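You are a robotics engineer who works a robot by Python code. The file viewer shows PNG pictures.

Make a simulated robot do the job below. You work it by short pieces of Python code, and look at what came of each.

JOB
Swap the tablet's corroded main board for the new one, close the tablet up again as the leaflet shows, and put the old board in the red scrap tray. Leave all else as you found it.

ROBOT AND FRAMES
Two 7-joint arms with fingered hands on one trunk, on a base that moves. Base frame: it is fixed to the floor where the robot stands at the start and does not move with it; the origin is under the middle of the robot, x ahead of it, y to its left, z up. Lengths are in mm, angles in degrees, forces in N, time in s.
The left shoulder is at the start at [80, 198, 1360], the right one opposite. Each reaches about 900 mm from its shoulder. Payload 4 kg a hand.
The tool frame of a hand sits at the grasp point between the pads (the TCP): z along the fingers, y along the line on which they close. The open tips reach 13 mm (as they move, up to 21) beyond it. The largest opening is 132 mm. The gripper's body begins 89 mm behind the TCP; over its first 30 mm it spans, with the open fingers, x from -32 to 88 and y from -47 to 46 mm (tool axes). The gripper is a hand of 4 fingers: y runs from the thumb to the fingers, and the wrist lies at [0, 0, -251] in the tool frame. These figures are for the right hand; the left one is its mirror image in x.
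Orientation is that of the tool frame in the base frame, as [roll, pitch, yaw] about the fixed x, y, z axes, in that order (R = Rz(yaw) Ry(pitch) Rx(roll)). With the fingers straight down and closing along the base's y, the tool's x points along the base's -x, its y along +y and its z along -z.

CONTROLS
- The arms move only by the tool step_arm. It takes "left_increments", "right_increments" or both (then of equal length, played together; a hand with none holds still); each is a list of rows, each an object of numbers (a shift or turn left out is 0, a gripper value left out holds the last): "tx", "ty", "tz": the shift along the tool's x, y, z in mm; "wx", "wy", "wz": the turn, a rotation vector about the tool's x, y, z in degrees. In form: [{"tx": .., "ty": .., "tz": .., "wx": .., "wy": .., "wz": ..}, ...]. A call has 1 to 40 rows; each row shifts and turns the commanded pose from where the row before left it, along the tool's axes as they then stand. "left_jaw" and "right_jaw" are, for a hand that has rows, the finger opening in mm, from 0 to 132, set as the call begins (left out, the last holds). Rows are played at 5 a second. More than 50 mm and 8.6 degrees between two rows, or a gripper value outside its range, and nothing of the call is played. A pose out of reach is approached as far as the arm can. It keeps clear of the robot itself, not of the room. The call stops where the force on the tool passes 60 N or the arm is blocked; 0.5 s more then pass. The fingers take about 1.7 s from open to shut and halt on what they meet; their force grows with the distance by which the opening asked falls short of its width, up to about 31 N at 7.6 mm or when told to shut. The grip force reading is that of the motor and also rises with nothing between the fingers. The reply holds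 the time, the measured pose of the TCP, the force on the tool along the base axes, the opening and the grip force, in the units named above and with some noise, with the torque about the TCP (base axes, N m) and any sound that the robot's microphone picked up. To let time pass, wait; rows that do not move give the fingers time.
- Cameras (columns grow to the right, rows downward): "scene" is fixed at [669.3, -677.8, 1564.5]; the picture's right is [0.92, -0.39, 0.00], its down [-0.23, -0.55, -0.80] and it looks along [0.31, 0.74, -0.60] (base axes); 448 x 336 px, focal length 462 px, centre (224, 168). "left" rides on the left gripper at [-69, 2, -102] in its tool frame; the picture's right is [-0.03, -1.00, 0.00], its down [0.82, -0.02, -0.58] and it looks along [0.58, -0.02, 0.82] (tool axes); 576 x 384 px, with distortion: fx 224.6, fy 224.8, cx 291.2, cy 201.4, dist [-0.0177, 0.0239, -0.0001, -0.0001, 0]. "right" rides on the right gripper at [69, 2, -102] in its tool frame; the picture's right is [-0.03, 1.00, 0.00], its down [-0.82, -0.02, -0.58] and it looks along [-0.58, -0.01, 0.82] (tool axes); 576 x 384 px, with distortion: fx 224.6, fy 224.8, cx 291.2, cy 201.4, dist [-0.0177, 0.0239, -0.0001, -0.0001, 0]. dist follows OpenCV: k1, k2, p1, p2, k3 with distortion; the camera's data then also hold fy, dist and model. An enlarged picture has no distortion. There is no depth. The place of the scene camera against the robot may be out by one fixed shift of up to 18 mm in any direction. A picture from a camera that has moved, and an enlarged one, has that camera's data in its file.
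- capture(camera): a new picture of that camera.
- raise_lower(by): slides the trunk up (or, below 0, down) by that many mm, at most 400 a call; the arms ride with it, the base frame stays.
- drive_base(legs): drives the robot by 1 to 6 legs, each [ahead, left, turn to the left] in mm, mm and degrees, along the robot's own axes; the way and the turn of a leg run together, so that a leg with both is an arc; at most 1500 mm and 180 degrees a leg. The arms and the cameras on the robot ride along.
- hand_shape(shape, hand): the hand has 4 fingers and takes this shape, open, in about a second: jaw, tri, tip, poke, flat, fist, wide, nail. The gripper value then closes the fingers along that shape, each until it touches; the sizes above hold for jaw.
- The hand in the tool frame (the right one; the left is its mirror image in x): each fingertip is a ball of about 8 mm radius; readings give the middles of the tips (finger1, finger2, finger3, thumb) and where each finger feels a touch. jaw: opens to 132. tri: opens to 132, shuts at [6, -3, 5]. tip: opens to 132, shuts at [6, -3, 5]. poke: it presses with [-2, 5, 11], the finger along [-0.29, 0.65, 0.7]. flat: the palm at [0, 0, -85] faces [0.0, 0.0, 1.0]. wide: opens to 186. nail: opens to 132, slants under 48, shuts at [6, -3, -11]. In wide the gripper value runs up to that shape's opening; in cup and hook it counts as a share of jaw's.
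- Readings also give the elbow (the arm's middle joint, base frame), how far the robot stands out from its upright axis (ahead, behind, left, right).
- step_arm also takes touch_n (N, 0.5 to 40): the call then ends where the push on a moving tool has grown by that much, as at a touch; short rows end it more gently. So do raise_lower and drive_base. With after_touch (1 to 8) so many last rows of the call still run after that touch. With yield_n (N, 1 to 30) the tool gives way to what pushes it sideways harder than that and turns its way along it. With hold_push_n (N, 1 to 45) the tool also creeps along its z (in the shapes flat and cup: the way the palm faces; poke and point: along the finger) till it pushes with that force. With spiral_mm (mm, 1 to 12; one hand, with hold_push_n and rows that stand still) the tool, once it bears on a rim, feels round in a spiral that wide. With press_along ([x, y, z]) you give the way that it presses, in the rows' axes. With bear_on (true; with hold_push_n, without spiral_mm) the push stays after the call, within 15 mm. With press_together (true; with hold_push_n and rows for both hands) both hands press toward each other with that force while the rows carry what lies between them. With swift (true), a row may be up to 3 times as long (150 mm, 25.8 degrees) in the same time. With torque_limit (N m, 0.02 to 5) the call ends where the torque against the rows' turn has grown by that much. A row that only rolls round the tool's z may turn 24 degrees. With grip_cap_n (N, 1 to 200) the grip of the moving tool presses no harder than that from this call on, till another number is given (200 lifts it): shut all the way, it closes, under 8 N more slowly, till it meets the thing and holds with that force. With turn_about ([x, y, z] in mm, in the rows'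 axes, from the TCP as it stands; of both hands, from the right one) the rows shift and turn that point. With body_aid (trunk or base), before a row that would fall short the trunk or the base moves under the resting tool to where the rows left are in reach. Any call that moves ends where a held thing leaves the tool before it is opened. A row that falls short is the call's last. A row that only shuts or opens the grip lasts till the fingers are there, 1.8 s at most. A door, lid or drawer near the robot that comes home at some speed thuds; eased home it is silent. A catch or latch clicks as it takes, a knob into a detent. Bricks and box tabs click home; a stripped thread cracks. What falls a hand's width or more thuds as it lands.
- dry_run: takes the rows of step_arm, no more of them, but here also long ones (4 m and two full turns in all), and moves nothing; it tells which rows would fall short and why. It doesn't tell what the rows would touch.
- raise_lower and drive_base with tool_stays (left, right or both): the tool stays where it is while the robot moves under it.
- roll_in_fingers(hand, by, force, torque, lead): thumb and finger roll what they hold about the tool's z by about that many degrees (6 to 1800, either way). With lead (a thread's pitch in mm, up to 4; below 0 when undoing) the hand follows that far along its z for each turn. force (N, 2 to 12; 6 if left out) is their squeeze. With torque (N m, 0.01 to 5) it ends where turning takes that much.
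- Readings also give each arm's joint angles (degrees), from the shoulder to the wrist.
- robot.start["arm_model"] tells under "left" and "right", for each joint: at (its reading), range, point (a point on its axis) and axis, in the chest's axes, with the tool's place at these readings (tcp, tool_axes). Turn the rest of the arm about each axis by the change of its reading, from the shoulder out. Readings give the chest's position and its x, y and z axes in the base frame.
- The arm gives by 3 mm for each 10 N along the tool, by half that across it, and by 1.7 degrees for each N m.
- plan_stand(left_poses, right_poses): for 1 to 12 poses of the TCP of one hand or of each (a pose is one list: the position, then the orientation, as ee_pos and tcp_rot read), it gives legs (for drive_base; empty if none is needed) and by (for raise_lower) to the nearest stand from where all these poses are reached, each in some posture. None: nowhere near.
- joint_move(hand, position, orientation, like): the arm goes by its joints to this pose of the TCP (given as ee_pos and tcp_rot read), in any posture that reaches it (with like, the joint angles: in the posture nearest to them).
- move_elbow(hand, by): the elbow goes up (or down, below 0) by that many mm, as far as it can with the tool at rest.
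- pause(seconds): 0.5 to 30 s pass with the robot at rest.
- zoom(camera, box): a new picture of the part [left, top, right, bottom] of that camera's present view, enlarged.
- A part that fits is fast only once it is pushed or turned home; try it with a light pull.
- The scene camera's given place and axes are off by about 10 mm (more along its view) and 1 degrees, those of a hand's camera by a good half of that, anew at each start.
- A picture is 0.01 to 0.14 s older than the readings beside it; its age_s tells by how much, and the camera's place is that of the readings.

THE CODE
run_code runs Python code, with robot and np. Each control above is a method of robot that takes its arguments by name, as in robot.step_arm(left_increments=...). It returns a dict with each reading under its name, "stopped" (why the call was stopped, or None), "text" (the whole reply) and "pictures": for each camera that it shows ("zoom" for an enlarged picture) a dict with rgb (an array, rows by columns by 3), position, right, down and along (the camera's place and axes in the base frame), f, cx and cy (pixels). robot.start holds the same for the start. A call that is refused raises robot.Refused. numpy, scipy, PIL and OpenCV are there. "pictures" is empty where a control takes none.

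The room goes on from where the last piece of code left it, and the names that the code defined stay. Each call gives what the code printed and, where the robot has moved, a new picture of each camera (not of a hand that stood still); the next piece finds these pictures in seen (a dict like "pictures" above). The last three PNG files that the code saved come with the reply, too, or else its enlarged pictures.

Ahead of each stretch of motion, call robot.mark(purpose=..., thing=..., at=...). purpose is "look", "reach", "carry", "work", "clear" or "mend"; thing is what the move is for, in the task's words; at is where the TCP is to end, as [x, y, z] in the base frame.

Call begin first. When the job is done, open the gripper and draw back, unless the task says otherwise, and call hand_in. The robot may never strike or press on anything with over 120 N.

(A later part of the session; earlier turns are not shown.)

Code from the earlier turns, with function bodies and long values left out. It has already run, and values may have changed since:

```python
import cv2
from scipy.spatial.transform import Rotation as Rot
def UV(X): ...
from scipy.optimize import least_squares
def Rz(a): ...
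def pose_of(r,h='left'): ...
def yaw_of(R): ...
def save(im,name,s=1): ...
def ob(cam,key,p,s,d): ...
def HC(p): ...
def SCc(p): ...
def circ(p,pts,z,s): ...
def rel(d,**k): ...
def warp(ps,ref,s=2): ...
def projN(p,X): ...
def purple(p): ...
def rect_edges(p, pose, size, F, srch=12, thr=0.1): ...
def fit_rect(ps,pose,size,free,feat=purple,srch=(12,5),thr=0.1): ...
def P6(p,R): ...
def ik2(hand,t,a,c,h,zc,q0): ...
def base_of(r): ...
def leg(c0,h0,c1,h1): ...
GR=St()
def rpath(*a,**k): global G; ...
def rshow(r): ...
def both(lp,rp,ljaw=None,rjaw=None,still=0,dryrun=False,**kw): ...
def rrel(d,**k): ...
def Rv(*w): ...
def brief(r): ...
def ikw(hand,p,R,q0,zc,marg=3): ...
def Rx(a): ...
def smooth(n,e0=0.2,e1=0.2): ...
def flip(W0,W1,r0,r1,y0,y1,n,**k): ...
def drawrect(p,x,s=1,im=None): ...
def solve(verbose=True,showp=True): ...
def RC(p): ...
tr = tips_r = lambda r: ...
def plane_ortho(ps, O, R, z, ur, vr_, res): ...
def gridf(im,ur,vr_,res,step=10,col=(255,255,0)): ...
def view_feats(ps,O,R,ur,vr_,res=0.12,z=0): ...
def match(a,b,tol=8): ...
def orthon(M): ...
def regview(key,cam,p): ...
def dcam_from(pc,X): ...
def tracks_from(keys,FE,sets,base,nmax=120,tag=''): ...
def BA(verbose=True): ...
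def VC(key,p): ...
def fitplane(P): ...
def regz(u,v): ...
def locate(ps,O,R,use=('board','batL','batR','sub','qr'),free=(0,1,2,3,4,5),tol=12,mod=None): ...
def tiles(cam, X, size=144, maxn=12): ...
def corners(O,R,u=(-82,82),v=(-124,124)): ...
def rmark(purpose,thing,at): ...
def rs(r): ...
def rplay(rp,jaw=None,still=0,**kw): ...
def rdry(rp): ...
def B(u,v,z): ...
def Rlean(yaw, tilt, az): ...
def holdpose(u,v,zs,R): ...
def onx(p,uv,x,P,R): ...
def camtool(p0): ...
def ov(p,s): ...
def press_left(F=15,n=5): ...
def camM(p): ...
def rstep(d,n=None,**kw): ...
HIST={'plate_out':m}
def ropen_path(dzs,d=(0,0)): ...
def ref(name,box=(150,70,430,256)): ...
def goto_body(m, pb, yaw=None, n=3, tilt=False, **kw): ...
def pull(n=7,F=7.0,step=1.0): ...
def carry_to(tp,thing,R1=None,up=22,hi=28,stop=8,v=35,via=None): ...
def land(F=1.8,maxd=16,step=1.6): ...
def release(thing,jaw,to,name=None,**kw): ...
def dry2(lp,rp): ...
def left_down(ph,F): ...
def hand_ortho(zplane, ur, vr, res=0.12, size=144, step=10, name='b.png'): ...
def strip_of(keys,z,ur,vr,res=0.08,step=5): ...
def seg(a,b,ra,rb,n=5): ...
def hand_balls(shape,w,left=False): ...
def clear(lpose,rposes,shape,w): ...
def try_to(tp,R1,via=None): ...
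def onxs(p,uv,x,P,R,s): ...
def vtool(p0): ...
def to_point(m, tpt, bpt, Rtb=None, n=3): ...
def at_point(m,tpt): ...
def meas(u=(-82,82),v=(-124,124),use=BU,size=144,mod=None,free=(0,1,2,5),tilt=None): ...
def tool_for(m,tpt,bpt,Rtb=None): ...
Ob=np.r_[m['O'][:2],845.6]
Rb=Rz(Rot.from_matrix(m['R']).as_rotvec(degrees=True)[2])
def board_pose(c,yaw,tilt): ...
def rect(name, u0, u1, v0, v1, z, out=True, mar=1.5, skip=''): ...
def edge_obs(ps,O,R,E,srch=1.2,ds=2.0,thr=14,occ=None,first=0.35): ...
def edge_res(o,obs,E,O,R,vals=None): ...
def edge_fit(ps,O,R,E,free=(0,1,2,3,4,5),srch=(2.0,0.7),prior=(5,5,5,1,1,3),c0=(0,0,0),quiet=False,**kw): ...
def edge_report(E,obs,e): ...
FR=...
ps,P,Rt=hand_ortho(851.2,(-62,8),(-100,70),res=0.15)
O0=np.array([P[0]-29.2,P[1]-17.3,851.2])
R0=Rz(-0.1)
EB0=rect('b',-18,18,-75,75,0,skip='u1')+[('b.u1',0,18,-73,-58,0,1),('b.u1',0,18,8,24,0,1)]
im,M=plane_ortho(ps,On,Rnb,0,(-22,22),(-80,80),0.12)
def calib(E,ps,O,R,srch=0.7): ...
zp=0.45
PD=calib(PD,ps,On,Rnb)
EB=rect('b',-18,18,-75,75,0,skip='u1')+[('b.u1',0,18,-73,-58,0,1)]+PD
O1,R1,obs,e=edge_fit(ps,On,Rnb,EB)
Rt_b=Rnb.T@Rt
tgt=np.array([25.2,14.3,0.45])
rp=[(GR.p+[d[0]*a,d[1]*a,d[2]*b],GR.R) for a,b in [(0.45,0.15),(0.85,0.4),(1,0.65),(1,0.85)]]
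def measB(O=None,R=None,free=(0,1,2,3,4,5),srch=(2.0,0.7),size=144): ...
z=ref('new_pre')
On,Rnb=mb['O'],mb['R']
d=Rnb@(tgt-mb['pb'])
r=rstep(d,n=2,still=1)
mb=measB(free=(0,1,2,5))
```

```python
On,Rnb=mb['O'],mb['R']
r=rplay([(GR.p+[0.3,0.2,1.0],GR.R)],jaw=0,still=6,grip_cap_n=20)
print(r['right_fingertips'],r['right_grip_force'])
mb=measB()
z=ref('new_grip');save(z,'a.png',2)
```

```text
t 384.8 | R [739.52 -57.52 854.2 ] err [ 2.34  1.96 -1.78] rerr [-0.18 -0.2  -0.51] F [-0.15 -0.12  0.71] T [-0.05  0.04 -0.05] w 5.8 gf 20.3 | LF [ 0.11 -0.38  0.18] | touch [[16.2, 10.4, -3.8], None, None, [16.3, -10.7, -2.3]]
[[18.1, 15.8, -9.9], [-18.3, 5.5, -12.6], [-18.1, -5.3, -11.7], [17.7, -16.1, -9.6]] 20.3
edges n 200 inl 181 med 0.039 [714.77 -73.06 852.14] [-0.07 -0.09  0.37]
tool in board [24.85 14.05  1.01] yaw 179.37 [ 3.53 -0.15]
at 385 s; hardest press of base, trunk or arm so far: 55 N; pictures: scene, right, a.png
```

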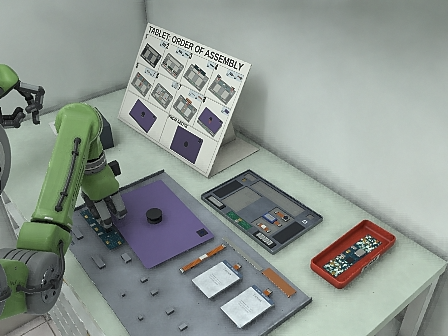

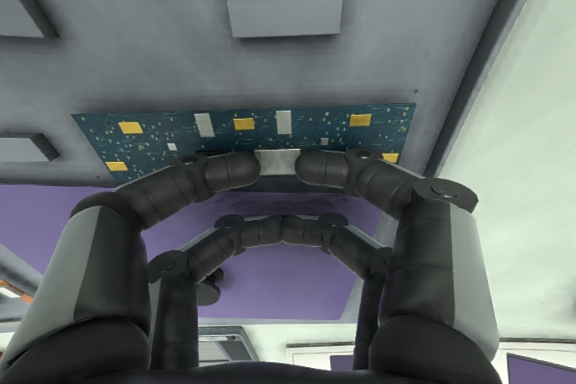

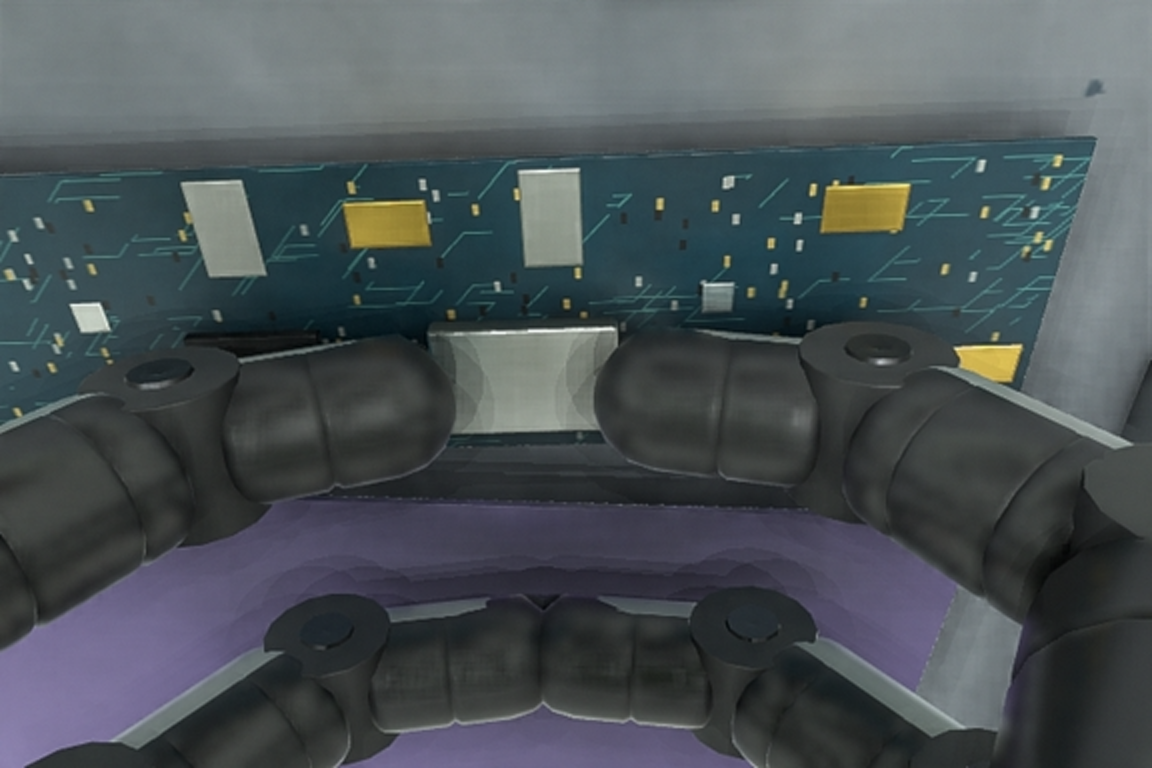

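```python
HIST['new_in_hand']=mb
tp=B(56+24.85,14.05,-0.1)+[-1.5,0,0];print(tp)
R1=Rz(2.0)@GR.R
pts=[np.r_[GR.p[:2],893],np.r_[tp[:2],890],tp+[0,0,9]]
rp=rpath(pts,R1=R1,v=35,rnd=25,rot=(0.1,0.9))
print(np.array([p for p,_ in rp]))
rdry(rp)
```

```text
[1114.38 -220.42  845.5 ]
[[ 737.19  -59.48  860.2 ]
 [ 737.19  -59.48  872.85]
 [ 744.83  -62.74  890.83]
 [ 771.7   -74.21  892.73]
 [ 802.41  -87.31  892.48]
 [ 833.13 -100.42  892.24]
 [ 863.84 -113.52  891.99]
 [ 894.56 -126.63  891.75]
 [ 925.27 -139.73  891.5 ]
 [ 955.99 -152.84  891.26]
 [ 986.7  -165.94  891.02]
 [1017.41 -179.05  890.77]
 [1048.13 -192.16  890.53]
 [1078.84 -205.26  890.28]
 [1105.82 -216.77  888.65]
 [1114.38 -220.42  871.37]
 [1114.38 -220.42  858.72]
 [1114.38 -220.42  854.5 ]]
18 every row is in reach
at 385 s; hardest press of base, trunk or arm so far: 55 N; pictures: scene
```

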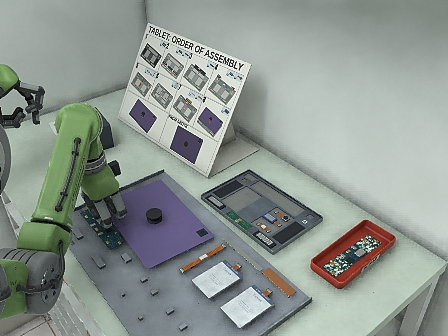

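```python
rmark('carry','new main board',tp)
r=rplay(rp,still=1)
print(r['right_fingertips'],r['chest position'])
def shoot(u=(-82,82),v=(-124,124),size=144):
    full,ts=tiles('right',corners(Ob,Rb,u,v),size=size);ps=[RC(t) for t in ts];P,Rt=vtool(ts[0]);return dict(ps=ps,P=P,Rt=Rt,full=RC(full))
s=shoot(u=(-60,82))
save(s['full'],'a.png',2)
im,M=plane_ortho(s['ps'],Ob,Rb,0,(-60,90),(-125,125),0.2);save(gridf(im,(-60,90),(-125,125),0.2),'b.png')
```

```text
t 389.4 | R [1116.56 -220.2   855.6 ] err [2.19 0.23 1.1 ] rerr [-0.17 -0.21 -0.51] F [-0.76  0.63 -0.1 ] T [-0.03 -0.02 -0.02] w 5.1 gf 20.6 | LF [1.   0.24 0.7 ] | touch [[22.3, 11.2, -3.1], None, None, [19.6, -12.1, -1.8]]
[[17.9, 15.2, -10.6], [-18.3, 5.5, -12.6], [-18.1, -5.3, -11.7], [19.5, -16.1, -8.9]] [356.0, -46.4, 1251.7]
at 389 s; hardest press of base, trunk or arm so far: 55 N; pictures: scene, right, a.png, b.png
```

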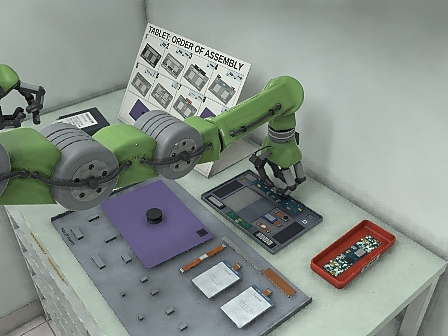

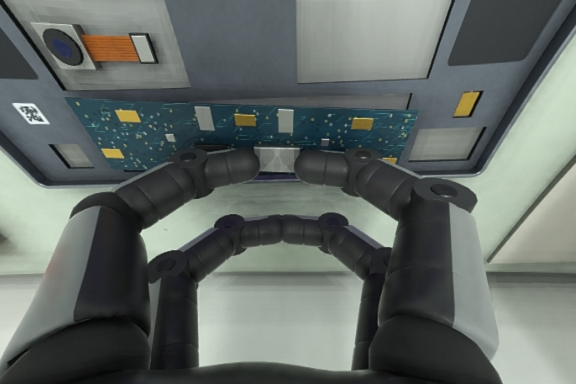

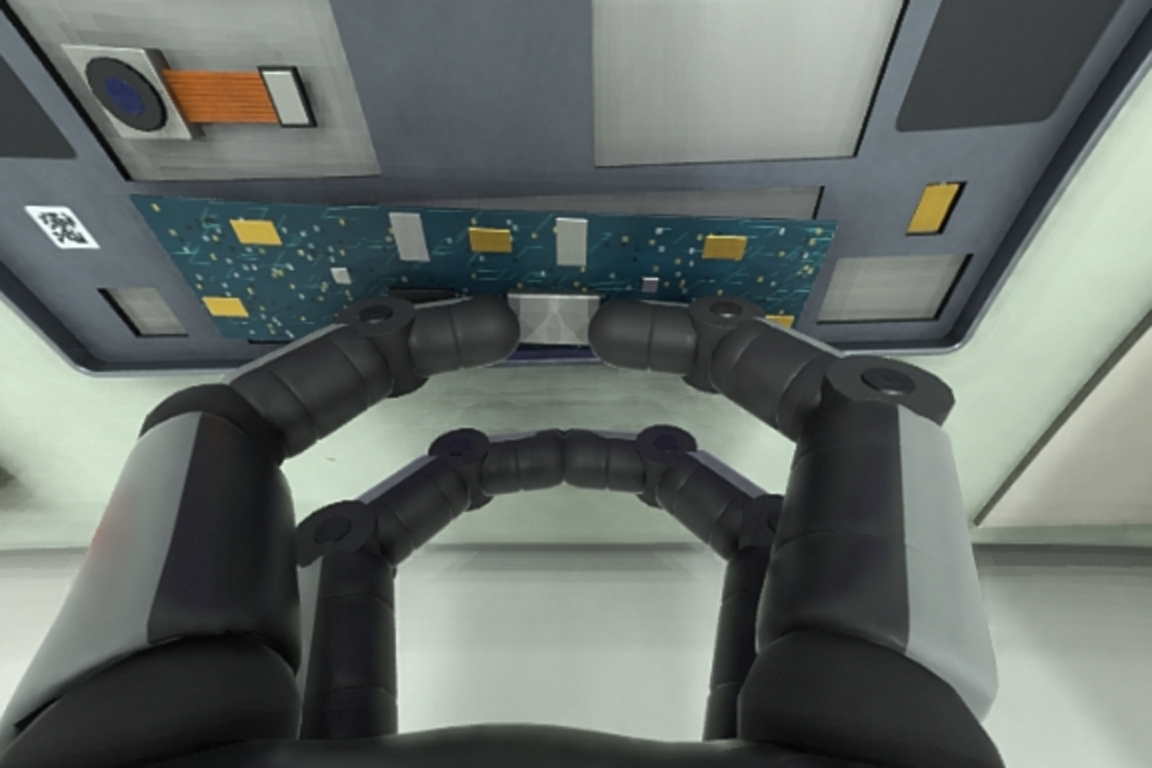

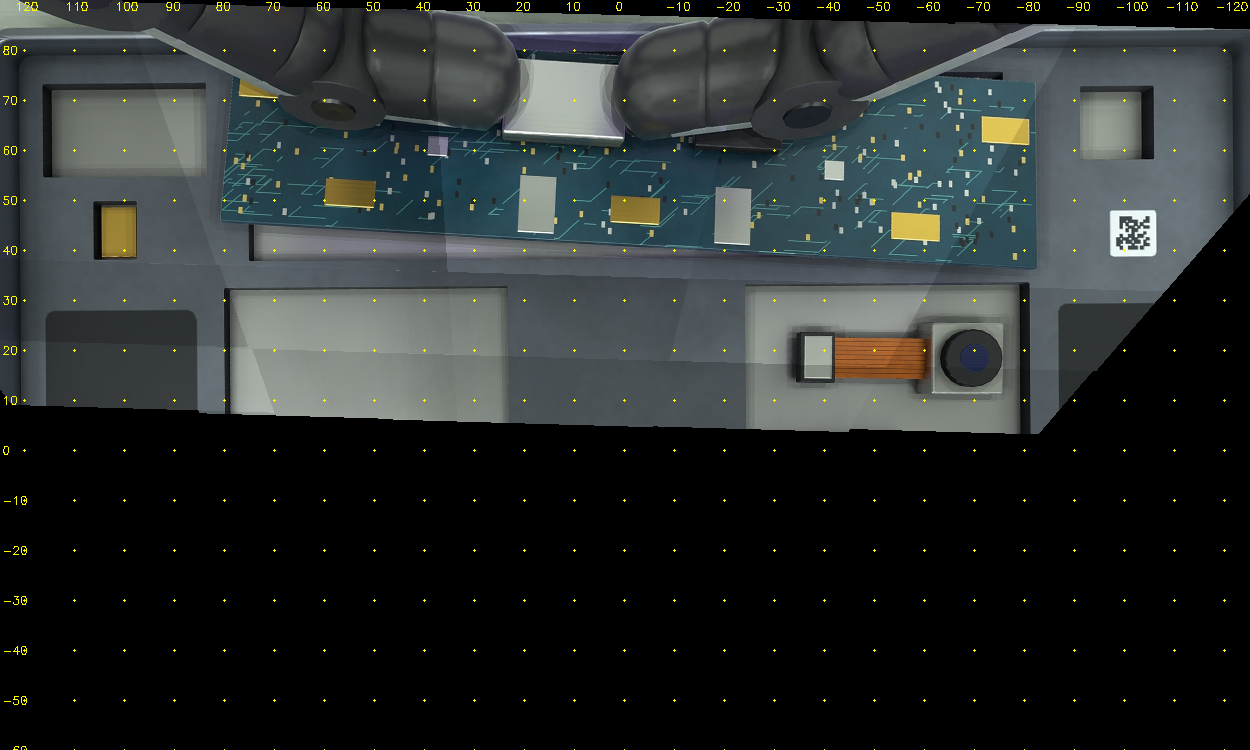

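```python
def pnp(o,Xw,Xm,O,R,free=(0,1,2,3,4,5)):
    D=np.array(Xw,float)-o;D/=np.linalg.norm(D,axis=1)[:,None];Xm=np.array(Xm,float)
    def un(y):
        x=np.zeros(6);x[list(free)]=y;return O+x[:3],Rv(*x[3:])@R
    def f(y):
        O_,R_=un(y);q=Xm@R_.T+O_-o;return np.cross(q,D).ravel()
    y=least_squares(f,np.zeros(len(free))).x;print('pnp',np.abs(f(y)).max());return un(y)
def px(x,y,ur=(-60,90),vr=(-125,125),res=0.2,z=0): return B(ur[1]-y*res,vr[1]-x*res,z)
Xw=[px(1005,130),px(915,227),px(635,210),px(350,193),px(221,220),px(1036,268),px(1035,82)]
Xm=[(8,-69,.45),(-11.5,-52,.45),(-11.5,0,.45),(-11.5,52,.45),(-18,75,0),(-18,-75,0),(18,-75,0)]
o=s['ps'][0]['position']
O1,R1=pnp(o,Xw,Xm,B(56,0,8),Rb)
def sel(E,names): return [e for e in E if any(e[0].startswith(n) for n in names)]
EBh=[e for e in EB if not e[0].startswith('g1')]
O1,R1,obs,e=edge_fit(s['ps'],O1,R1,EBh,srch=(1.2,0.6));edge_report(EBh,obs,e)
print(sorted(set(e[0] for e in FR)))
def clip(E,name,lo,hi): return [e[:3]+(max(e[3],lo),min(e[4],hi))+e[5:] if e[0]==name else e for e in E]
EF=sel(FR,['batL.u1','batL.v','batR.u1','batR.v','spk','cam','sfx','qr','padL','padR'])
O2,R2,obs,e=edge_fit(s['ps'],Ob,Rb,EF,srch=(1.8,0.7));edge_report(EF,obs,e)
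def rel(O1,R1,O2,R2):
    p=R2.T@(O1-O2);w=Rot.from_matrix(R2.T@R1).as_rotvec(degrees=True);print('part in body',p,'rot',w);return p,w
rel(O1,R1,O2,R2);print('tool in board',R1.T@(s['P']-O1),'yaw %.2f'%yaw_of(R1.T@s['Rt']),(R1.T@s['Rt'])[:2,2]*57.3)
```

```text
pnp 0.12734563308858426
edges n 191 inl 169 med 0.034 [1091.53 -235.93  854.  ] [ 0.94  3.33 -0.91]
b.u0:-0.02(74) b.v0:-0.02(17) b.v1:-0.00(13) b.u1:+0.10(8) g2.u0:-0.02(4) g2.u1:-0.02(4) g2.v0:+0.16(2) g2.v1:+0.31(2) g3.u0:+0.10(4) g3.u1:+0.38(3) g3.v0:-0.09(2) g3.v1:+0.14(2) g4.u0:+0.08(4) g4.u1:+0.11(4) g4.v0:+0.04(2) g4.v1:+0.04(2) g5.u0:+0.08(4) g5.u1:+0.37(4) g5.v0:-0.00(2) g5.v1:+0.00(2) w1.u0:+0.10(3) w1.u1:+0.36(3) w1.v0:-0.05(5) w1.v1:+0.01(5) w2.u0:+0.09(3) w2.u1:+0.09(3) w2.v0:+0.02(5) w2.v1:+0.01(5)
['batL.u0', 'batL.u1', 'batL.v0', 'batL.v1', 'batR.u0', 'batR.u1', 'batR.v0', 'batR.v1', 'brd.u0', 'brd.u1', 'brd.v0', 'brd.v1', 'cam.u0', 'cam.u1', 'cam.v0', 'cam.v1', 'padL.u0', 'padL.u1', 'padL.v0', 'padL.v1', 'padR.u0', 'padR.u1', 'padR.v0', 'padR.v1', 'qr.u0', 'qr.u1', 'qr.v0', 'qr.v1', 'sfx.u0', 'sfx.u1', 'sfx.v0', 'sfx.v1', 'spk.u0', 'spk.u1', 'spk.v0', 'spk.v1', 'sub.u1', 'sub.v0', 'sub.v1']
edges n 250 inl 209 med 0.023 [1036.23 -237.89  845.91] [-0.07  0.02  2.53]
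batL.u1:+0.01(27) batL.v0:-0.03(11) batL.v1:+0.01(12) batR.u1:-0.41(27) batR.v0:-0.01(14) batR.v1:+0.04(14) spk.u0:-0.02(12) spk.u1:+0.01(15) spk.v0:-0.07(7) spk.v1:+0.03(8) cam.u0:-0.03(6) cam.u1:+0.01(6) cam.v0:+0.00(6) cam.v1:+0.07(6) sfx.u0:-0.28(3) sfx.u1:+0.20(3) sfx.v0:-0.08(5) sfx.v1:+0.32(5) padL.u1:-0.02(13) padL.v0:-0.25(9) padL.v1:+0.01(8) padR.u1:-0.01(8) padR.v1:+0.00(9) qr.u0:+0.01(4) qr.u1:-0.13(4) qr.v0:-0.12(4) qr.v1:-0.20(4)
part in body [55.34 -0.49  8.11] rot [ 1.09  3.29 -3.43]
tool in board [25.86 15.43  2.64] yaw 182.86 [ 7.03 -1.01]
at 389 s; hardest press of base, trunk or arm so far: 55 N; pictures: none, as the robot has not moved
```

```python
def track(s0,O1,R1,s):
    # the part's pose if it rode with the tool
    Rr=s['Rt']@s0['Rt'].T;return s['P']+Rr@(O1-s0['P']),Rr@R1
def move_part(s,O1,R1,O2,R2,p,w,n=3,gain=1.0):
    Rd=R2@Rv(*w);Od=O2+R2@np.array(p,float);wv=Rot.from_matrix(Rd@R1.T).as_rotvec();out=[]
    for i in range(1,n+1):
        a=gain*i/n;Ra=Rot.from_rotvec(wv*a).as_matrix();Pn=O1+(Od-O1)*a+Ra@(s['P']-O1);out.append((GR.p+Pn-s['P'],Ra@GR.R))
    print('tool step',out[-1][0]-GR.p,np.degrees(wv));return out
def both_fit(s0,O1,R1,EP,EF,u=(-60,82),v=(-124,124),freeP=(0,1,2,3,4,5),srch=(1.5,0.6),rep=False):
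    global Ob,Rb
    s=shoot(u,v);O,R=track(s0,O1,R1,s)
    O1,R1,obs,e=edge_fit(s['ps'],O,R,EP,srch=srch,free=freeP)
    if rep: edge_report(EP,obs,e)
    O2,R2,obs,e=edge_fit(s['ps'],Ob,Rb,EF,srch=(1.8,0.7),prior=(5,5,5,0.3,0.3,3))
    if rep: edge_report(EF,obs,e)
    Ob,Rb=O2,Rz(yaw_of(R2))
    rel(O1,R1,O2,R2);print('tool in part',R1.T@(s['P']-O1),'yaw %.2f'%yaw_of(R1.T@s['Rt']),(R1.T@s['Rt'])[:2,2]*57.3,'| tool in body',R2.T@(s['P']-O2))
    return s,O1,R1,O2,R2
EF=sel(FR,['batL.u1','batL.v','batR.v','spk','cam','qr.u0','padL.u1','padL.v1','padR.u1','padR.v1'])
Ob,Rb=O2,Rz(yaw_of(R2))
rp=move_part(s,O1,R1,O2,R2,(55.2,0.8,5.0),(1.0,3.2,0),n=3)
r=rplay(rp,still=1)
s,O1,R1,O2,R2=both_fit(s,O1,R1,EBh,EF,rep=True);print(r['right_fingertips'])
save(s['full'],'a.png',2)
```

```text
tool step [-1.14  2.82 -3.06] [ 0.01 -0.12  3.43]
t 390.6 | R [1114.87 -216.2   851.1 ] err [ 1.64  1.41 -0.34] rerr [ 0.25 -0.36 -0.12] F [ 0.27  0.24 -0.6 ] T [0.   0.   0.03] w 5.1 gf 19.7 | LF [ 0.24 -0.27 -0.4 ] | touch [[23.2, 10.6, -3.5], None, None, [19.8, -12.1, -2.6]]
edges n 192 inl 137 med 0.069 [1089.06 -233.86  850.71] [1.33 3.17 2.82]
b.u0:+0.00(74) b.v0:-0.02(17) b.v1:+0.00(13) b.u1:+0.05(8) g2.u0:-0.05(4) g2.u1:-0.05(4) g2.v0:+0.19(2) g2.v1:+0.34(2) g3.u0:-0.26(4) g3.u1:+0.02(4) g3.v0:-0.09(2) g3.v1:+0.14(2) g4.u0:-0.00(4) g4.u1:+0.05(4) g4.v0:+0.00(2) g4.v1:+0.02(2) g5.u0:-0.12(4) g5.u1:+0.16(4) g5.v0:-0.00(2) g5.v1:+0.01(2) w1.u0:-0.15(3) w1.u1:+0.09(3) w1.v0:-0.04(5) w1.v1:+0.02(5) w2.u0:-0.07(3) w2.u1:-0.07(3) w2.v0:+0.01(5) w2.v1:-0.00(5)
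edges n 181 inl 168 med 0.019 [1035.03 -237.22  846.39] [-0.01  0.03  2.48]
batL.u1:+0.01(27) batL.v0:-0.03(13) batL.v1:+0.01(15) batR.v0:-0.02(11) batR.v1:+0.05(12) spk.u0:-0.03(15) spk.u1:+0.02(12) spk.v0:-0.06(6) spk.v1:+0.02(8) cam.u0:-0.07(6) cam.u1:+0.02(6) cam.v0:-0.02(6) cam.v1:+0.06(6) padL.u1:-0.02(13) padL.v1:-0.00(13) padR.u1:-0.00(4) padR.v1:-0.01(5) qr.u0:+0.02(3)
part in body [54.13  1.02  4.34] rot [1.4  3.11 0.34]
tool in part [25.62 15.52  2.57] yaw 182.99 [ 6.96 -1.01] | tool in body [79.76 16.64  5.91]
[[17.9, 15.2, -10.6], [-18.3, 5.5, -12.6], [-18.1, -5.3, -11.7], [19.5, -16.1, -8.9]]
at 391 s; hardest press of base, trunk or arm so far: 55 N; pictures: scene, right, a.png
```

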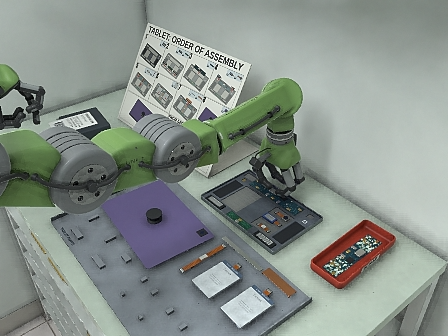

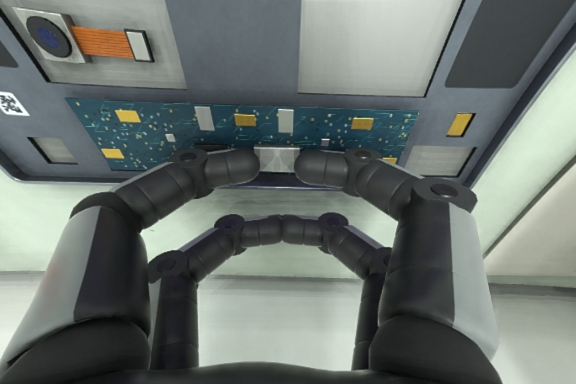

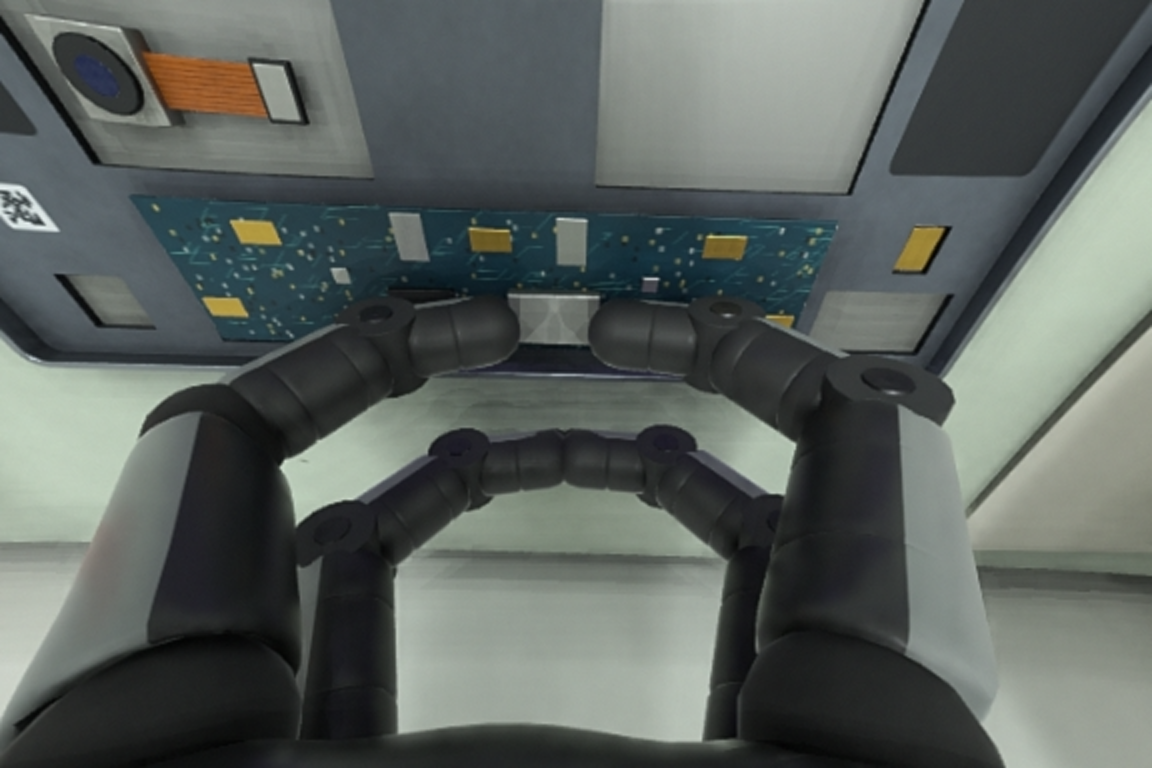

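```python
rp=move_part(s,O1,R1,O2,R2,(55.7,0.35,2.2),(0.9,3.1,0),n=3)
r=rplay(rp,still=1)
s,O1,R1,O2,R2=both_fit(s,O1,R1,EBh,EF);print(r['right_fingertips'])
def ortho(s,O,R,z,ur,vr,res,name='b.png',step=10):
    im,M=plane_ortho(s['ps'],O,R,z,ur,vr,res);save(gridf(im,ur,vr,res,step=step),name)
ortho(s,O2,R2,0,(25,85),(-90,90),0.13)
```

```text
tool step [ 1.69 -0.73 -2.28] [-0.51 -0.03 -0.33]
t 391.9 | R [1116.34 -217.64  849.8 ] err [1.41 0.69 0.64] rerr [ 0.05 -0.3  -0.34] F [0.93 0.36 0.6 ] T [-0.   -0.01  0.  ] w 4.7 gf 20.8 | LF [ 0.17 -0.15  0.5 ] | touch [[19.9, 10.5, -1.9], None, None, [14.5, -11.2, -2.2]]
edges n 111 inl 42 med 0.224 [1092.19 -234.21  846.5 ] [-0.01  5.29  3.22]
edges n 122 inl 109 med 0.020 [1037.64 -237.22  845.23] [-0.08  0.03  3.46]
part in body [54.63 -0.29  1.3 ] rot [ 0.23  5.25 -0.23]
tool in part [25.28 14.75  5.02] yaw 181.90 [ 9.05 -0.55] | tool in body [80.33 14.34  4.04]
[[17.8, 16.4, -9.1], [-18.3, 5.5, -12.6], [-18.1, -5.3, -11.7], [18.3, -14.1, -9.6]]
at 392 s; hardest press of base, trunk or arm so far: 55 N; pictures: scene, b.png
```

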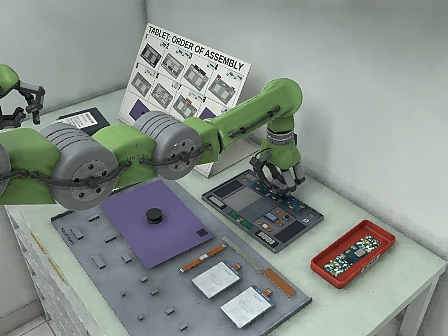

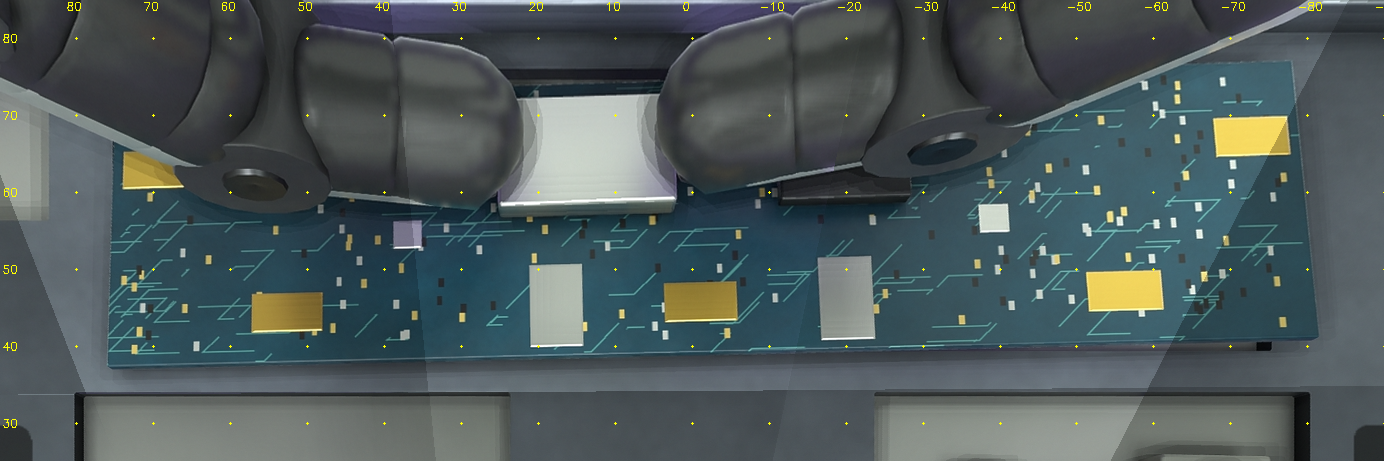

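```python
save(s['full'],'a.png',2)
ortho(s,O2,R2,0,(-10,90),(-125,125),0.18)
print(r['text'])
```

```text
time_s: 391.9
left_ee_pos: [624.8, 356.7, 1019.0]
left_tcp_rot: [-151.4, -5.8, -84.0]
left_ft_force: [0.2, -0.1, 0.5]
left_ft_torque: [-0.02, -0.01, -0.01]
left_grip_width: 0.0
left_grip_force: 0.1
left_shape: poke
left_fingertips: [[-17.9, 10.9, -32.4], [17.7, 10.8, -32.6], [17.7, -11.3, -32.6], [-0.4, -0.6, 6.0]]
left_joint angles: [3.9, -26.8, 78.7, 88.5, 131.4, 162.7, -93.9]
left_elbow: [339.3, 210.4, 1027.3]
right_ee_pos: [1133.9, 88.6, 849.8]
right_tcp_rot: [-179.5, 3.9, -159.4]
right_ft_force: [0.8, 0.6, 0.6]
right_ft_torque: [0.0, -0.01, 0.0]
right_grip_width: 4.7
right_grip_force: 20.8
right_shape: nail
right_fingertips: [[17.8, 16.4, -9.1], [-18.3, 5.5, -12.6], [-18.1, -5.3, -11.7], [18.3, -14.1, -9.6]]
right_touch: [[19.9, 10.5, -1.9], -, -, [14.5, -11.2, -2.2]]
right_joint angles: [18.4, 59.8, 4.3, 28.2, 145.4, 107.0, 57.2]
right_elbow: [830.5, -29.1, 1128.3]
right joints allow a turn about the tool's z of: [110.0, -230.0]
trunk travel left (down, up): [-661.0, 179.0]
robot x, y, heading: [350.0, -47.7, 40.7]
stands out: [730.0, 275.0, 275.0, 466.0]
chest position: [355.9, -46.4, 1251.7]
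chest axes: [[0.7625, 0.647, -0.0027], [-0.647, 0.7625, 0.0006], [0.0025, 0.0013, 1.0]]
hardest press of base, trunk or arm so far: 55 N
stops so far: 3
at 392 s; hardest press of base, trunk or arm so far: 55 N; pictures: a.png, b.png
```

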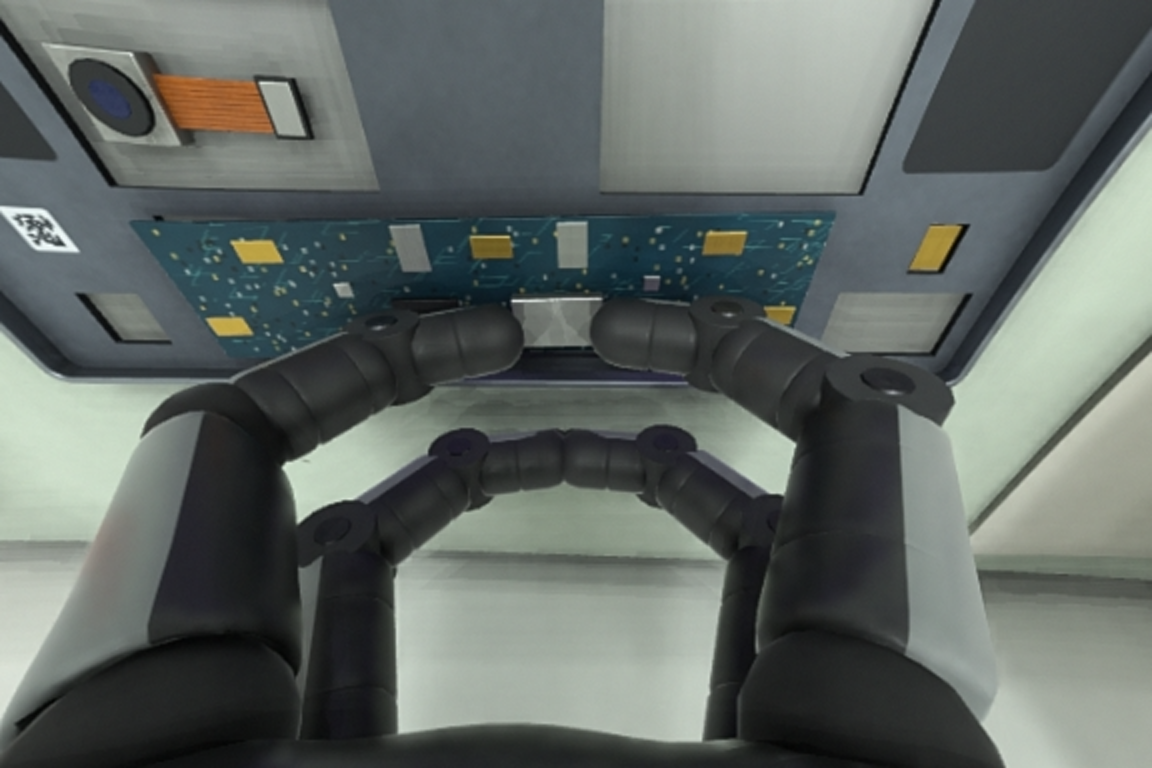

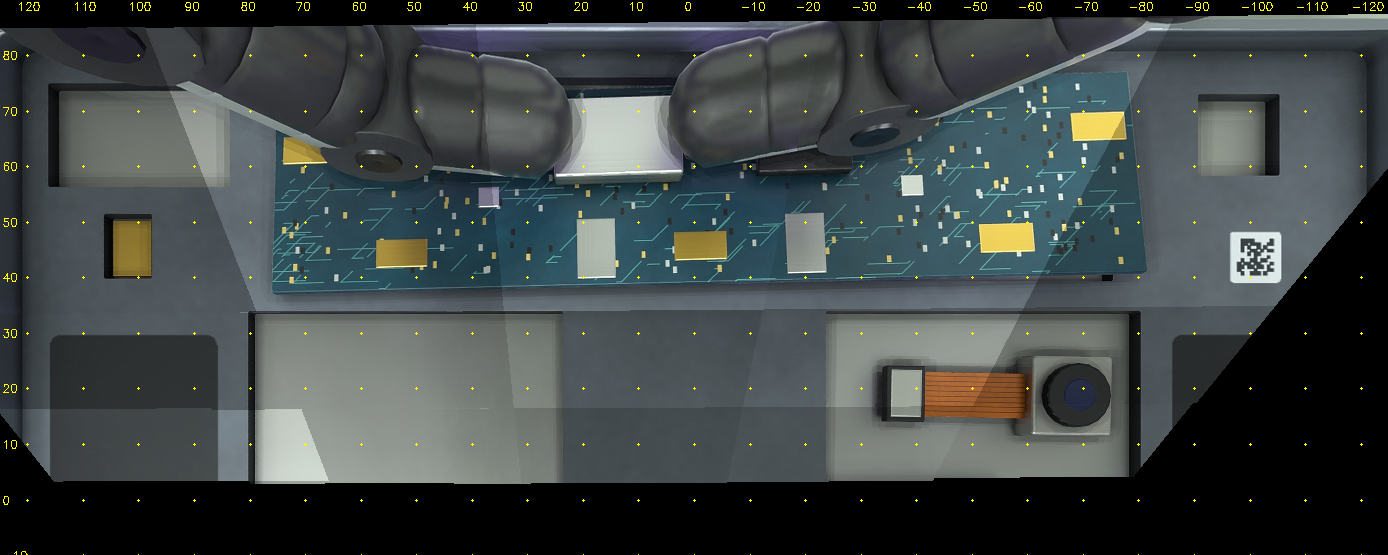

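```python
def pxf(x,y,ur,vr,res,O,R,z=0): return O+R@np.array([ur[1]-y*res,vr[1]-x*res,z])
a=((-10,90),(-125,125),0.18,O2,R2)
Xw=[pxf(x,y,*a) for x,y in [(1098,126),(1007,237),(700,245),(402,253),(273,293),(1146,271),(1128,72)]]
o=s['ps'][0]['position']
O1,R1=pnp(o,Xw,Xm,O1,R1)
O1,R1,obs,e=edge_fit(s['ps'],O1,R1,EBh,srch=(1.0,0.6))
O2,R2,obs,e=edge_fit(s['ps'],O2+R2@[1.7,0,0],R2,EF,srch=(1.0,0.6),prior=(5,5,5,.3,.3,3));edge_report(EF,obs,e)
Ob,Rb=O2,Rz(yaw_of(R2))
rel(O1,R1,O2,R2);print('tool in board',R1.T@(s['P']-O1),'yaw %.2f'%yaw_of(R1.T@s['Rt']),(R1.T@s['Rt'])[:2,2]*57.3,R2.T@(s['P']-O2))
for c in [(18,75),(18,-75),(-18,75),(-18,-75)]: print(c,R2.T@(O1+R1@[c[0],c[1],-0.9]-O2))
```

```text
pnp 0.13918788829222706
edges n 192 inl 138 med 0.075 [1093.17 -233.87  848.27] [-1.66  4.43  4.19]
edges n 180 inl 165 med 0.025 [1039.35 -237.1   845.24] [-0.09  0.05  3.47]
batL.u1:+0.02(27) batL.v0:-0.06(9) batL.v1:+0.00(14) batR.v0:-0.01(13) batR.v1:+0.04(13) spk.u0:-0.04(13) spk.u1:+0.02(13) spk.v0:-0.07(7) spk.v1:+0.03(8) cam.u0:-0.05(5) cam.u1:+0.03(6) cam.v0:-0.03(6) cam.v1:+0.05(6) padL.u1:-0.00(13) padL.v1:+0.00(11) padR.u1:-0.01(5) padR.v1:+0.00(7) qr.u0:+0.01(4)
part in body [53.92 -0.03  3.09] rot [-1.44  4.43  0.73]
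tool in board [24.72 13.98  3.23] yaw 180.73 [8.26 1.01] [78.62 14.32  4.06]
(18, 75) [70.76 75.14 -1.05]
(18, -75) [ 72.82 -74.82   2.64]
(-18, 75) [34.87 74.71  1.74]
(-18, -75) [ 36.94 -75.24   5.43]
at 392 s; hardest press of base, trunk or arm so far: 55 N; pictures: none, as the robot has not moved
```

```python
rp=move_part(s,O1,R1,O2,R2,(55.5,0.0,1.9),(-0.4,4.4,0.1),n=5)
r=rplay(rp,still=1)
def frame_fit(ps,E=None,du=(0,)):
    E=EF if E is None else E;best=None
    for d in du:
        d=np.r_[d,0,0] if np.isscalar(d) else np.r_[d,0]
        O,R,obs,e=edge_fit(ps,Ob+Rb@d,Rb,E,srch=(1.1,0.6),prior=(5,5,5,.3,.3,3),quiet=True);n=(abs(e)<0.12).sum()
        if best is None or n>best[0]: best=(n,O,R,obs,e)
    n,O,R,obs,e=best;print('frame n',len(e),'inl',n,'med %.3f'%np.median(abs(e)),O,Rot.from_matrix(R).as_rotvec(degrees=True));return O,R,obs,e
def both_fit(s0,O1,R1,EP,EF,u=(-60,82),v=(-124,124),freeP=(0,1,2,3,4,5),srch=(1.5,0.6),rep=False):
    global Ob,Rb
    s=shoot(u,v);O,R=track(s0,O1,R1,s)
    O1,R1,obs,e=edge_fit(s['ps'],O,R,EP,srch=srch,free=freeP)
    if rep: edge_report(EP,obs,e)
    O2,R2,obs,e=frame_fit(s['ps'],EF,du=(0,1.3,-1.3,2.6))
    if rep: edge_report(EF,obs,e)
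    Ob,Rb=O2,Rz(yaw_of(R2))
    rel(O1,R1,O2,R2);print('tool in part',R1.T@(s['P']-O1),'yaw %.2f'%yaw_of(R1.T@s['Rt']),(R1.T@s['Rt'])[:2,2]*57.3,'| tool in body',R2.T@(s['P']-O2))
    return s,O1,R1,O2,R2
def bcorn():
    for c in [(18,75),(18,-75),(-18,75),(-18,-75)]: print(c,R2.T@(O1+R1@[c[0],c[1],-0.9]-O2),end='; ')
    print()
s,O1,R1,O2,R2=both_fit(s,O1,R1,EBh,EF);print(r['right_fingertips']);bcorn()
ortho(s,O2,R2,0,(25,85),(-90,90),0.13)
```

```text
tool step [ 1.76 -0.18 -0.93] [ 1.01  0.03 -0.67]
t 393.6 | R [1118.92 -218.05  849.4 ] err [2.24 0.46 1.17] rerr [-0.38 -0.18 -0.13] F [ 0.08  0.29 -0.8 ] T [-0.02  0.01  0.  ] w 4.3 gf 20.2 | LF [ 0.73  0.01 -0.8 ] | touch [[21.8, 10.8, -2.3], None, None, [20.1, -11.9, -1.6]]
edges n 175 inl 92 med 0.131 [1093.64 -234.85  848.84] [0.57 0.86 3.35]
frame n 152 inl 111 med 0.030 [1038.67 -237.84  844.89] [ 0.4  -0.27  3.61]
part in body [55.07 -0.44  3.68] rot [ 0.2   1.12 -0.26]
tool in part [25.16 14.05  1.02] yaw 181.24 [ 4.52 -0.31] | tool in body [80.32 13.49  4.26]
[[17.8, 16.4, -9.1], [-18.3, 5.5, -12.6], [-18.1, -5.3, -11.7], [19.3, -15.8, -8.5]]
(18, 75) [73.39 74.49  2.69]; (18, -75) [ 72.7  -75.53   2.17]; (-18, 75) [37.41 74.66  3.39]; (-18, -75) [ 36.72 -75.37   2.88];
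at 394 s; hardest press of base, trunk or arm so far: 55 N; pictures: scene, b.png
```

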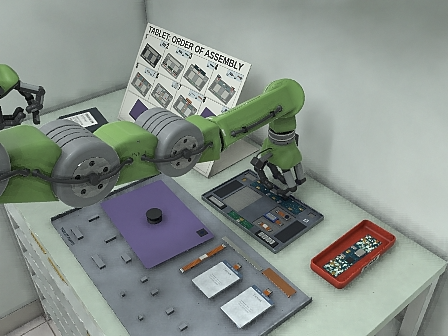

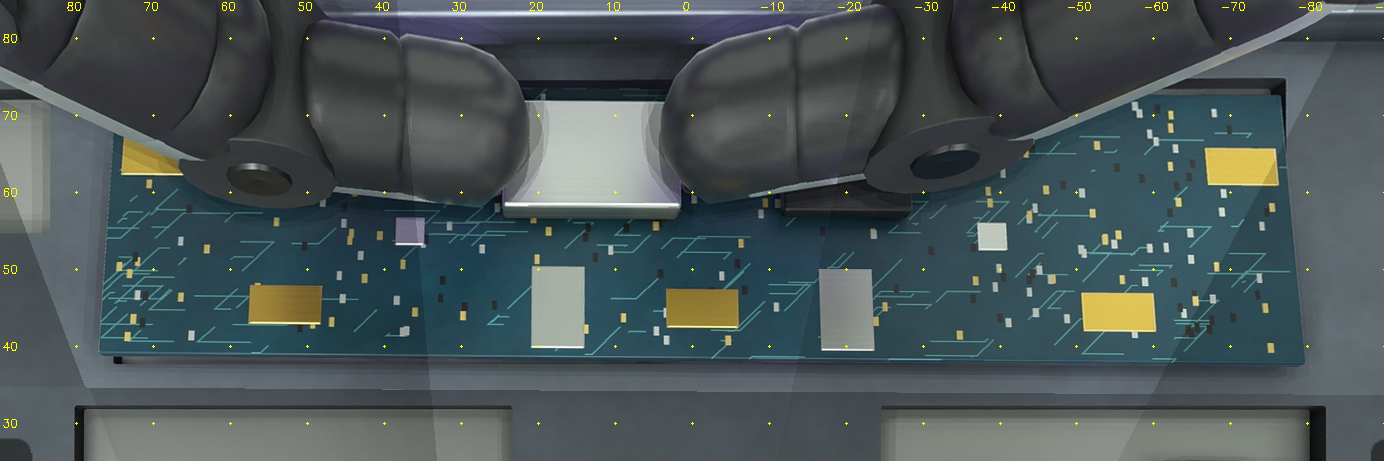

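```python
ps0=ps  # hover tiles
Oh,Rh,obs,e=edge_fit(ps0,np.array([715.21,-70.91,851.32]),Rz(-0.23),EB,free=(0,1,2,5))
sift=cv2.SIFT_create(contrastThreshold=0.02)
def feats(ps,O,R,z,ur,vr,res=0.12,mask=None):
    im,M=plane_ortho(ps,O,R,z,ur,vr,res);g=cv2.cvtColor(im,cv2.COLOR_RGB2GRAY)
    m=cv2.erode(M.astype(np.uint8)*255,np.ones((9,9),np.uint8))
    k,d=sift.detectAndCompute(g,m);pt=np.array([[ur[1]-(a.pt[1]+.5)*res,vr[1]-(a.pt[0]+.5)*res,z] for a in k]);return pt,d
pt,d=feats(ps0,Oh,Rh,0,(-18,18),(-75,75))
keep=~((pt[:,0]>-0.5)&(pt[:,1]>-29)&(pt[:,1]<27))&~((pt[:,0]>10)&(pt[:,1]>-52))
BT=(pt[keep],d[keep]);print(keep.sum())
def tex_fit(ps,O,R,T,ur,vr,z=0,rad=8,free=(0,1,2,3,4,5)):
    o=ps[0]['position'];pt,d=feats(ps,O,R,z,ur,vr)
    D=np.linalg.norm(T[1][:,None]-d[None],axis=2);far=np.linalg.norm(T[0][:,None,:2]-pt[None,:,:2],axis=2)>rad;D[far]=1e4
    j=D.argmin(1);Ds=np.sort(D,1);ok=(Ds[:,0]<0.75*Ds[:,1])&(Ds[:,0]<300)
    A=T[0][ok];Bp=pt[j[ok]];H,inl=cv2.findHomography(A[:,:2],Bp[:,:2],cv2.RANSAC,0.35);inl=inl.ravel()>0
    A=A[inl];Xw=Bp[inl]@R.T+O;Dw=Xw-o;Dw/=np.linalg.norm(Dw,axis=1)[:,None]
    def un(y):
        x=np.zeros(6);x[list(free)]=y;return O+x[:3],Rv(*x[3:])@R
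    def f(y):
        O_,R_=un(y);return np.cross(A@R_.T+O_-o,Dw).ravel()
    y=least_squares(f,np.zeros(len(free)),loss='soft_l1',f_scale=0.05).x;print('tex n',ok.sum(),inl.sum(),'med %.3f'%np.median(abs(f(y))));return un(y)
s=shoot((-10,82))
O1,R1=tex_fit(s['ps'],O1,R1,BT,(-24,24),(-82,82));O1,R1=tex_fit(s['ps'],O1,R1,BT,(-20,20),(-78,78),rad=2);print(O1,Rot.from_matrix(R1).as_rotvec(degrees=True))
O1e,R1e,obs,e=edge_fit(s['ps'],O1,R1,EBh,srch=(0.6,))
best=[]
for dz in (0,1,2,-1):
  for du in (-1.3,0,1.3):
    for dv in (-1,0,1):
        O,R,obs,e=edge_fit(s['ps'],np.array([1039.35,-237.1,845.6])+[du,dv,dz-.5],Rz(3.47),EF,srch=(1.1,0.6),free=(0,1,2,5),quiet=True);best.append(((abs(e)<0.12).sum(),O,R))
best.sort(key=lambda b:-b[0]);n,O2,R2=best[0];print([(b[0],b[1].round(2)) for b in best[:8]],yaw_of(R2))
rel(O1,R1,O2,R2);bcorn();print(R2.T@(s['P']-O2),R1.T@(s['P']-O1))
ortho(s,O2,R2,0,(10,85),(-122,122),0.18)
```

```text
edges n 205 inl 199 med 0.013 [715.21 -70.91 851.32] [ 0.    0.   -0.23]
883
tex n 383 302 med 0.009
tex n 439 389 med 0.008
[1093.4  -234.92  847.86] [0.28 5.61 3.11]
edges n 193 inl 120 med 0.096 [1093.41 -234.91  847.92] [0.31 5.71 3.03]
[(np.int64(163), array([1038.38, -238.19,  846.17])), (np.int64(162), array([1038.38, -238.19,  846.17])), (np.int64(162), array([1038.38, -238.19,  846.17])), (np.int64(162), array([1038.38, -238.19,  846.18])), (np.int64(161), array([1038.38, -238.19,  846.18])), (np.int64(161), array([1038.38, -238.19,  846.17])), (np.int64(161), array([1038.38, -238.19,  846.17])), (np.int64(161), array([1038.38, -238.19,  846.17]))] 3.4993786194998537
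part in body [55.11 -0.1   1.69] rot [ 0.45  5.6  -0.39]
(18, 75) [73.47 74.81 -0.41]; (18, -75) [ 72.4  -75.21  -1.53]; (-18, 75) [37.66 75.04  3.11]; (-18, -75) [ 36.58 -74.98   1.99]; 
[80.57 13.93  3.46] [25.07 14.22  4.13]
at 394 s; hardest press of base, trunk or arm so far: 55 N; pictures: b.png
```

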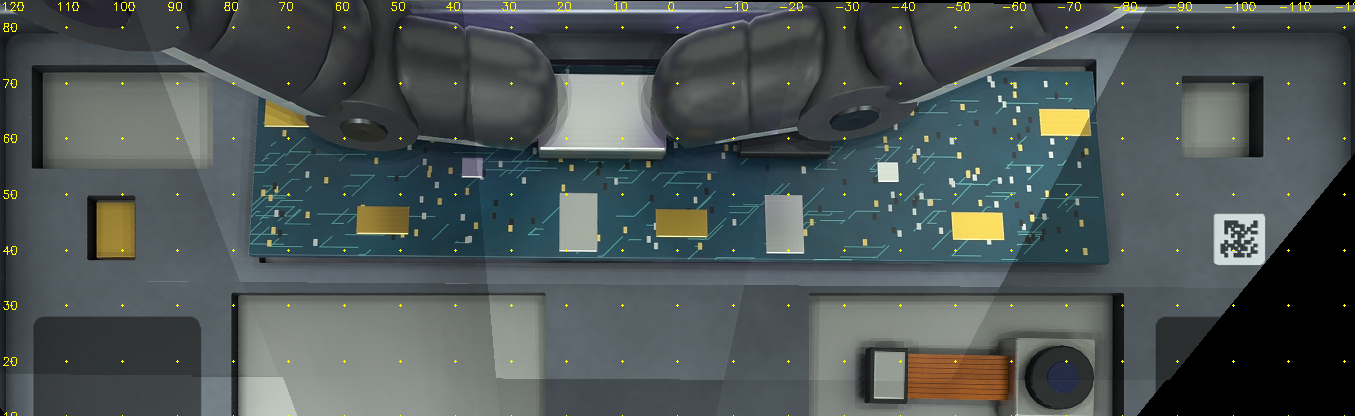

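```python
Ob,Rb=O2,Rz(yaw_of(R2))
def frame_fit(ps,E=None,wide=False):
    global Ob,Rb
    E=EF if E is None else E;best=None
    st=[(0,0,0),(0,0,1),(0,0,-1),(1.3,0,0),(-1.3,0,0),(0,1.2,0),(0,-1.2,0),(1.3,0,1),(-1.3,0,1)]
    if wide: st=[(a,b,c) for a in (-3,-1.5,0,1.5,3) for b in (-2.4,-1.2,0,1.2,2.4) for c in (0,1)]
    for d in st:
        O,R,obs,e=edge_fit(ps,Ob+Rb@np.array(d,float),Rb,E,srch=(1.1,0.6),free=(0,1,2,5),quiet=True);n=(abs(e)<0.1).sum()
        if best is None or n>best[0]: best=(n,O,R,obs,e)
    n,O,R,obs,e=best
    O,R,obs,e=edge_fit(ps,O,R,E,srch=(0.6,),prior=(5,5,5,.3,.3,3),quiet=True)
    print('frame n',len(e),'inl',(abs(e)<0.1).sum(),'med %.3f'%np.median(abs(e)),O,Rot.from_matrix(R).as_rotvec(degrees=True));Ob,Rb=O,Rz(yaw_of(R));return O,R,obs,e
def board_fit():
    global s,O1,R1,O2,R2
    s0=s;s=shoot((-10,82));O1,R1=track(s0,O1,R1,s)
    O1,R1=tex_fit(s['ps'],O1,R1,BT,(-26,26),(-84,84));O1,R1=tex_fit(s['ps'],O1,R1,BT,(-20,20),(-78,78),rad=2)
    O2,R2,obs,e=frame_fit(s['ps']);rel(O1,R1,O2,R2);bcorn();print('tool in body',R2.T@(s['P']-O2),'in board',R1.T@(s['P']-O1))
Rr=Rv(-0.3,0,0.3);d=Rb@[0.85,0.1,-2.4];piv=O1+R1@[6.5,14,2.5]-s['P']
rp=[]
for a,b in [(0.35,0.05),(0.7,0.15),(1,0.35),(1,0.6),(1,0.85),(1,1)]:
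    Ra=Rv(-0.3*a,0,0.3*a);rp.append((GR.p+[d[0]*a,d[1]*a,d[2]*b]+piv-Ra@piv,Ra@GR.R))
r=rplay(rp,still=1);print(r['right_fingertips'])
board_fit();ortho(s,O2,R2,0,(25,85),(-90,90),0.13)
```

```text
t 395.8 | R [1120.4  -217.21  845.7 ] err [0. 0. 0.] rerr [0. 0. 0.] F [-0.62  0.38 -0.5 ] T [-0.02  0.04 -0.02] w 0.2 gf 13.7 | LF [-0.42 -0.4   0.1 ] | touch None
   ! stopped in row 7 (right hand): the held thing left the tool; the commanded pose is now the measured one
[[17.4, 6.9, -10.0], [-18.3, 7.0, -8.7], [-17.6, -6.0, -9.4], [18.9, -6.9, -10.3]]
tex n 106 11 med 0.085
tex n 29 11 med 0.070
frame n 27 inl 14 med 0.090 [1035.67 -238.74  846.59] [0.01 0.02 1.67]
part in body [ 65.26   2.95 -20.57] rot [-21.77 -33.91  -3.38]
(18, 75) [ 92.84  73.28 -36.22]; (18, -75) [ 68.53 -66.11  13.65]; (-18, 75) [ 62.96  71.35 -56.17]; (-18, -75) [ 38.64 -68.04  -6.3 ]; 
tool in body [85.34 17.89 -0.22] in board [28.75 10.37 10.28]
at 396 s; hardest press of base, trunk or arm so far: 55 N; pictures: scene, right, b.png
```

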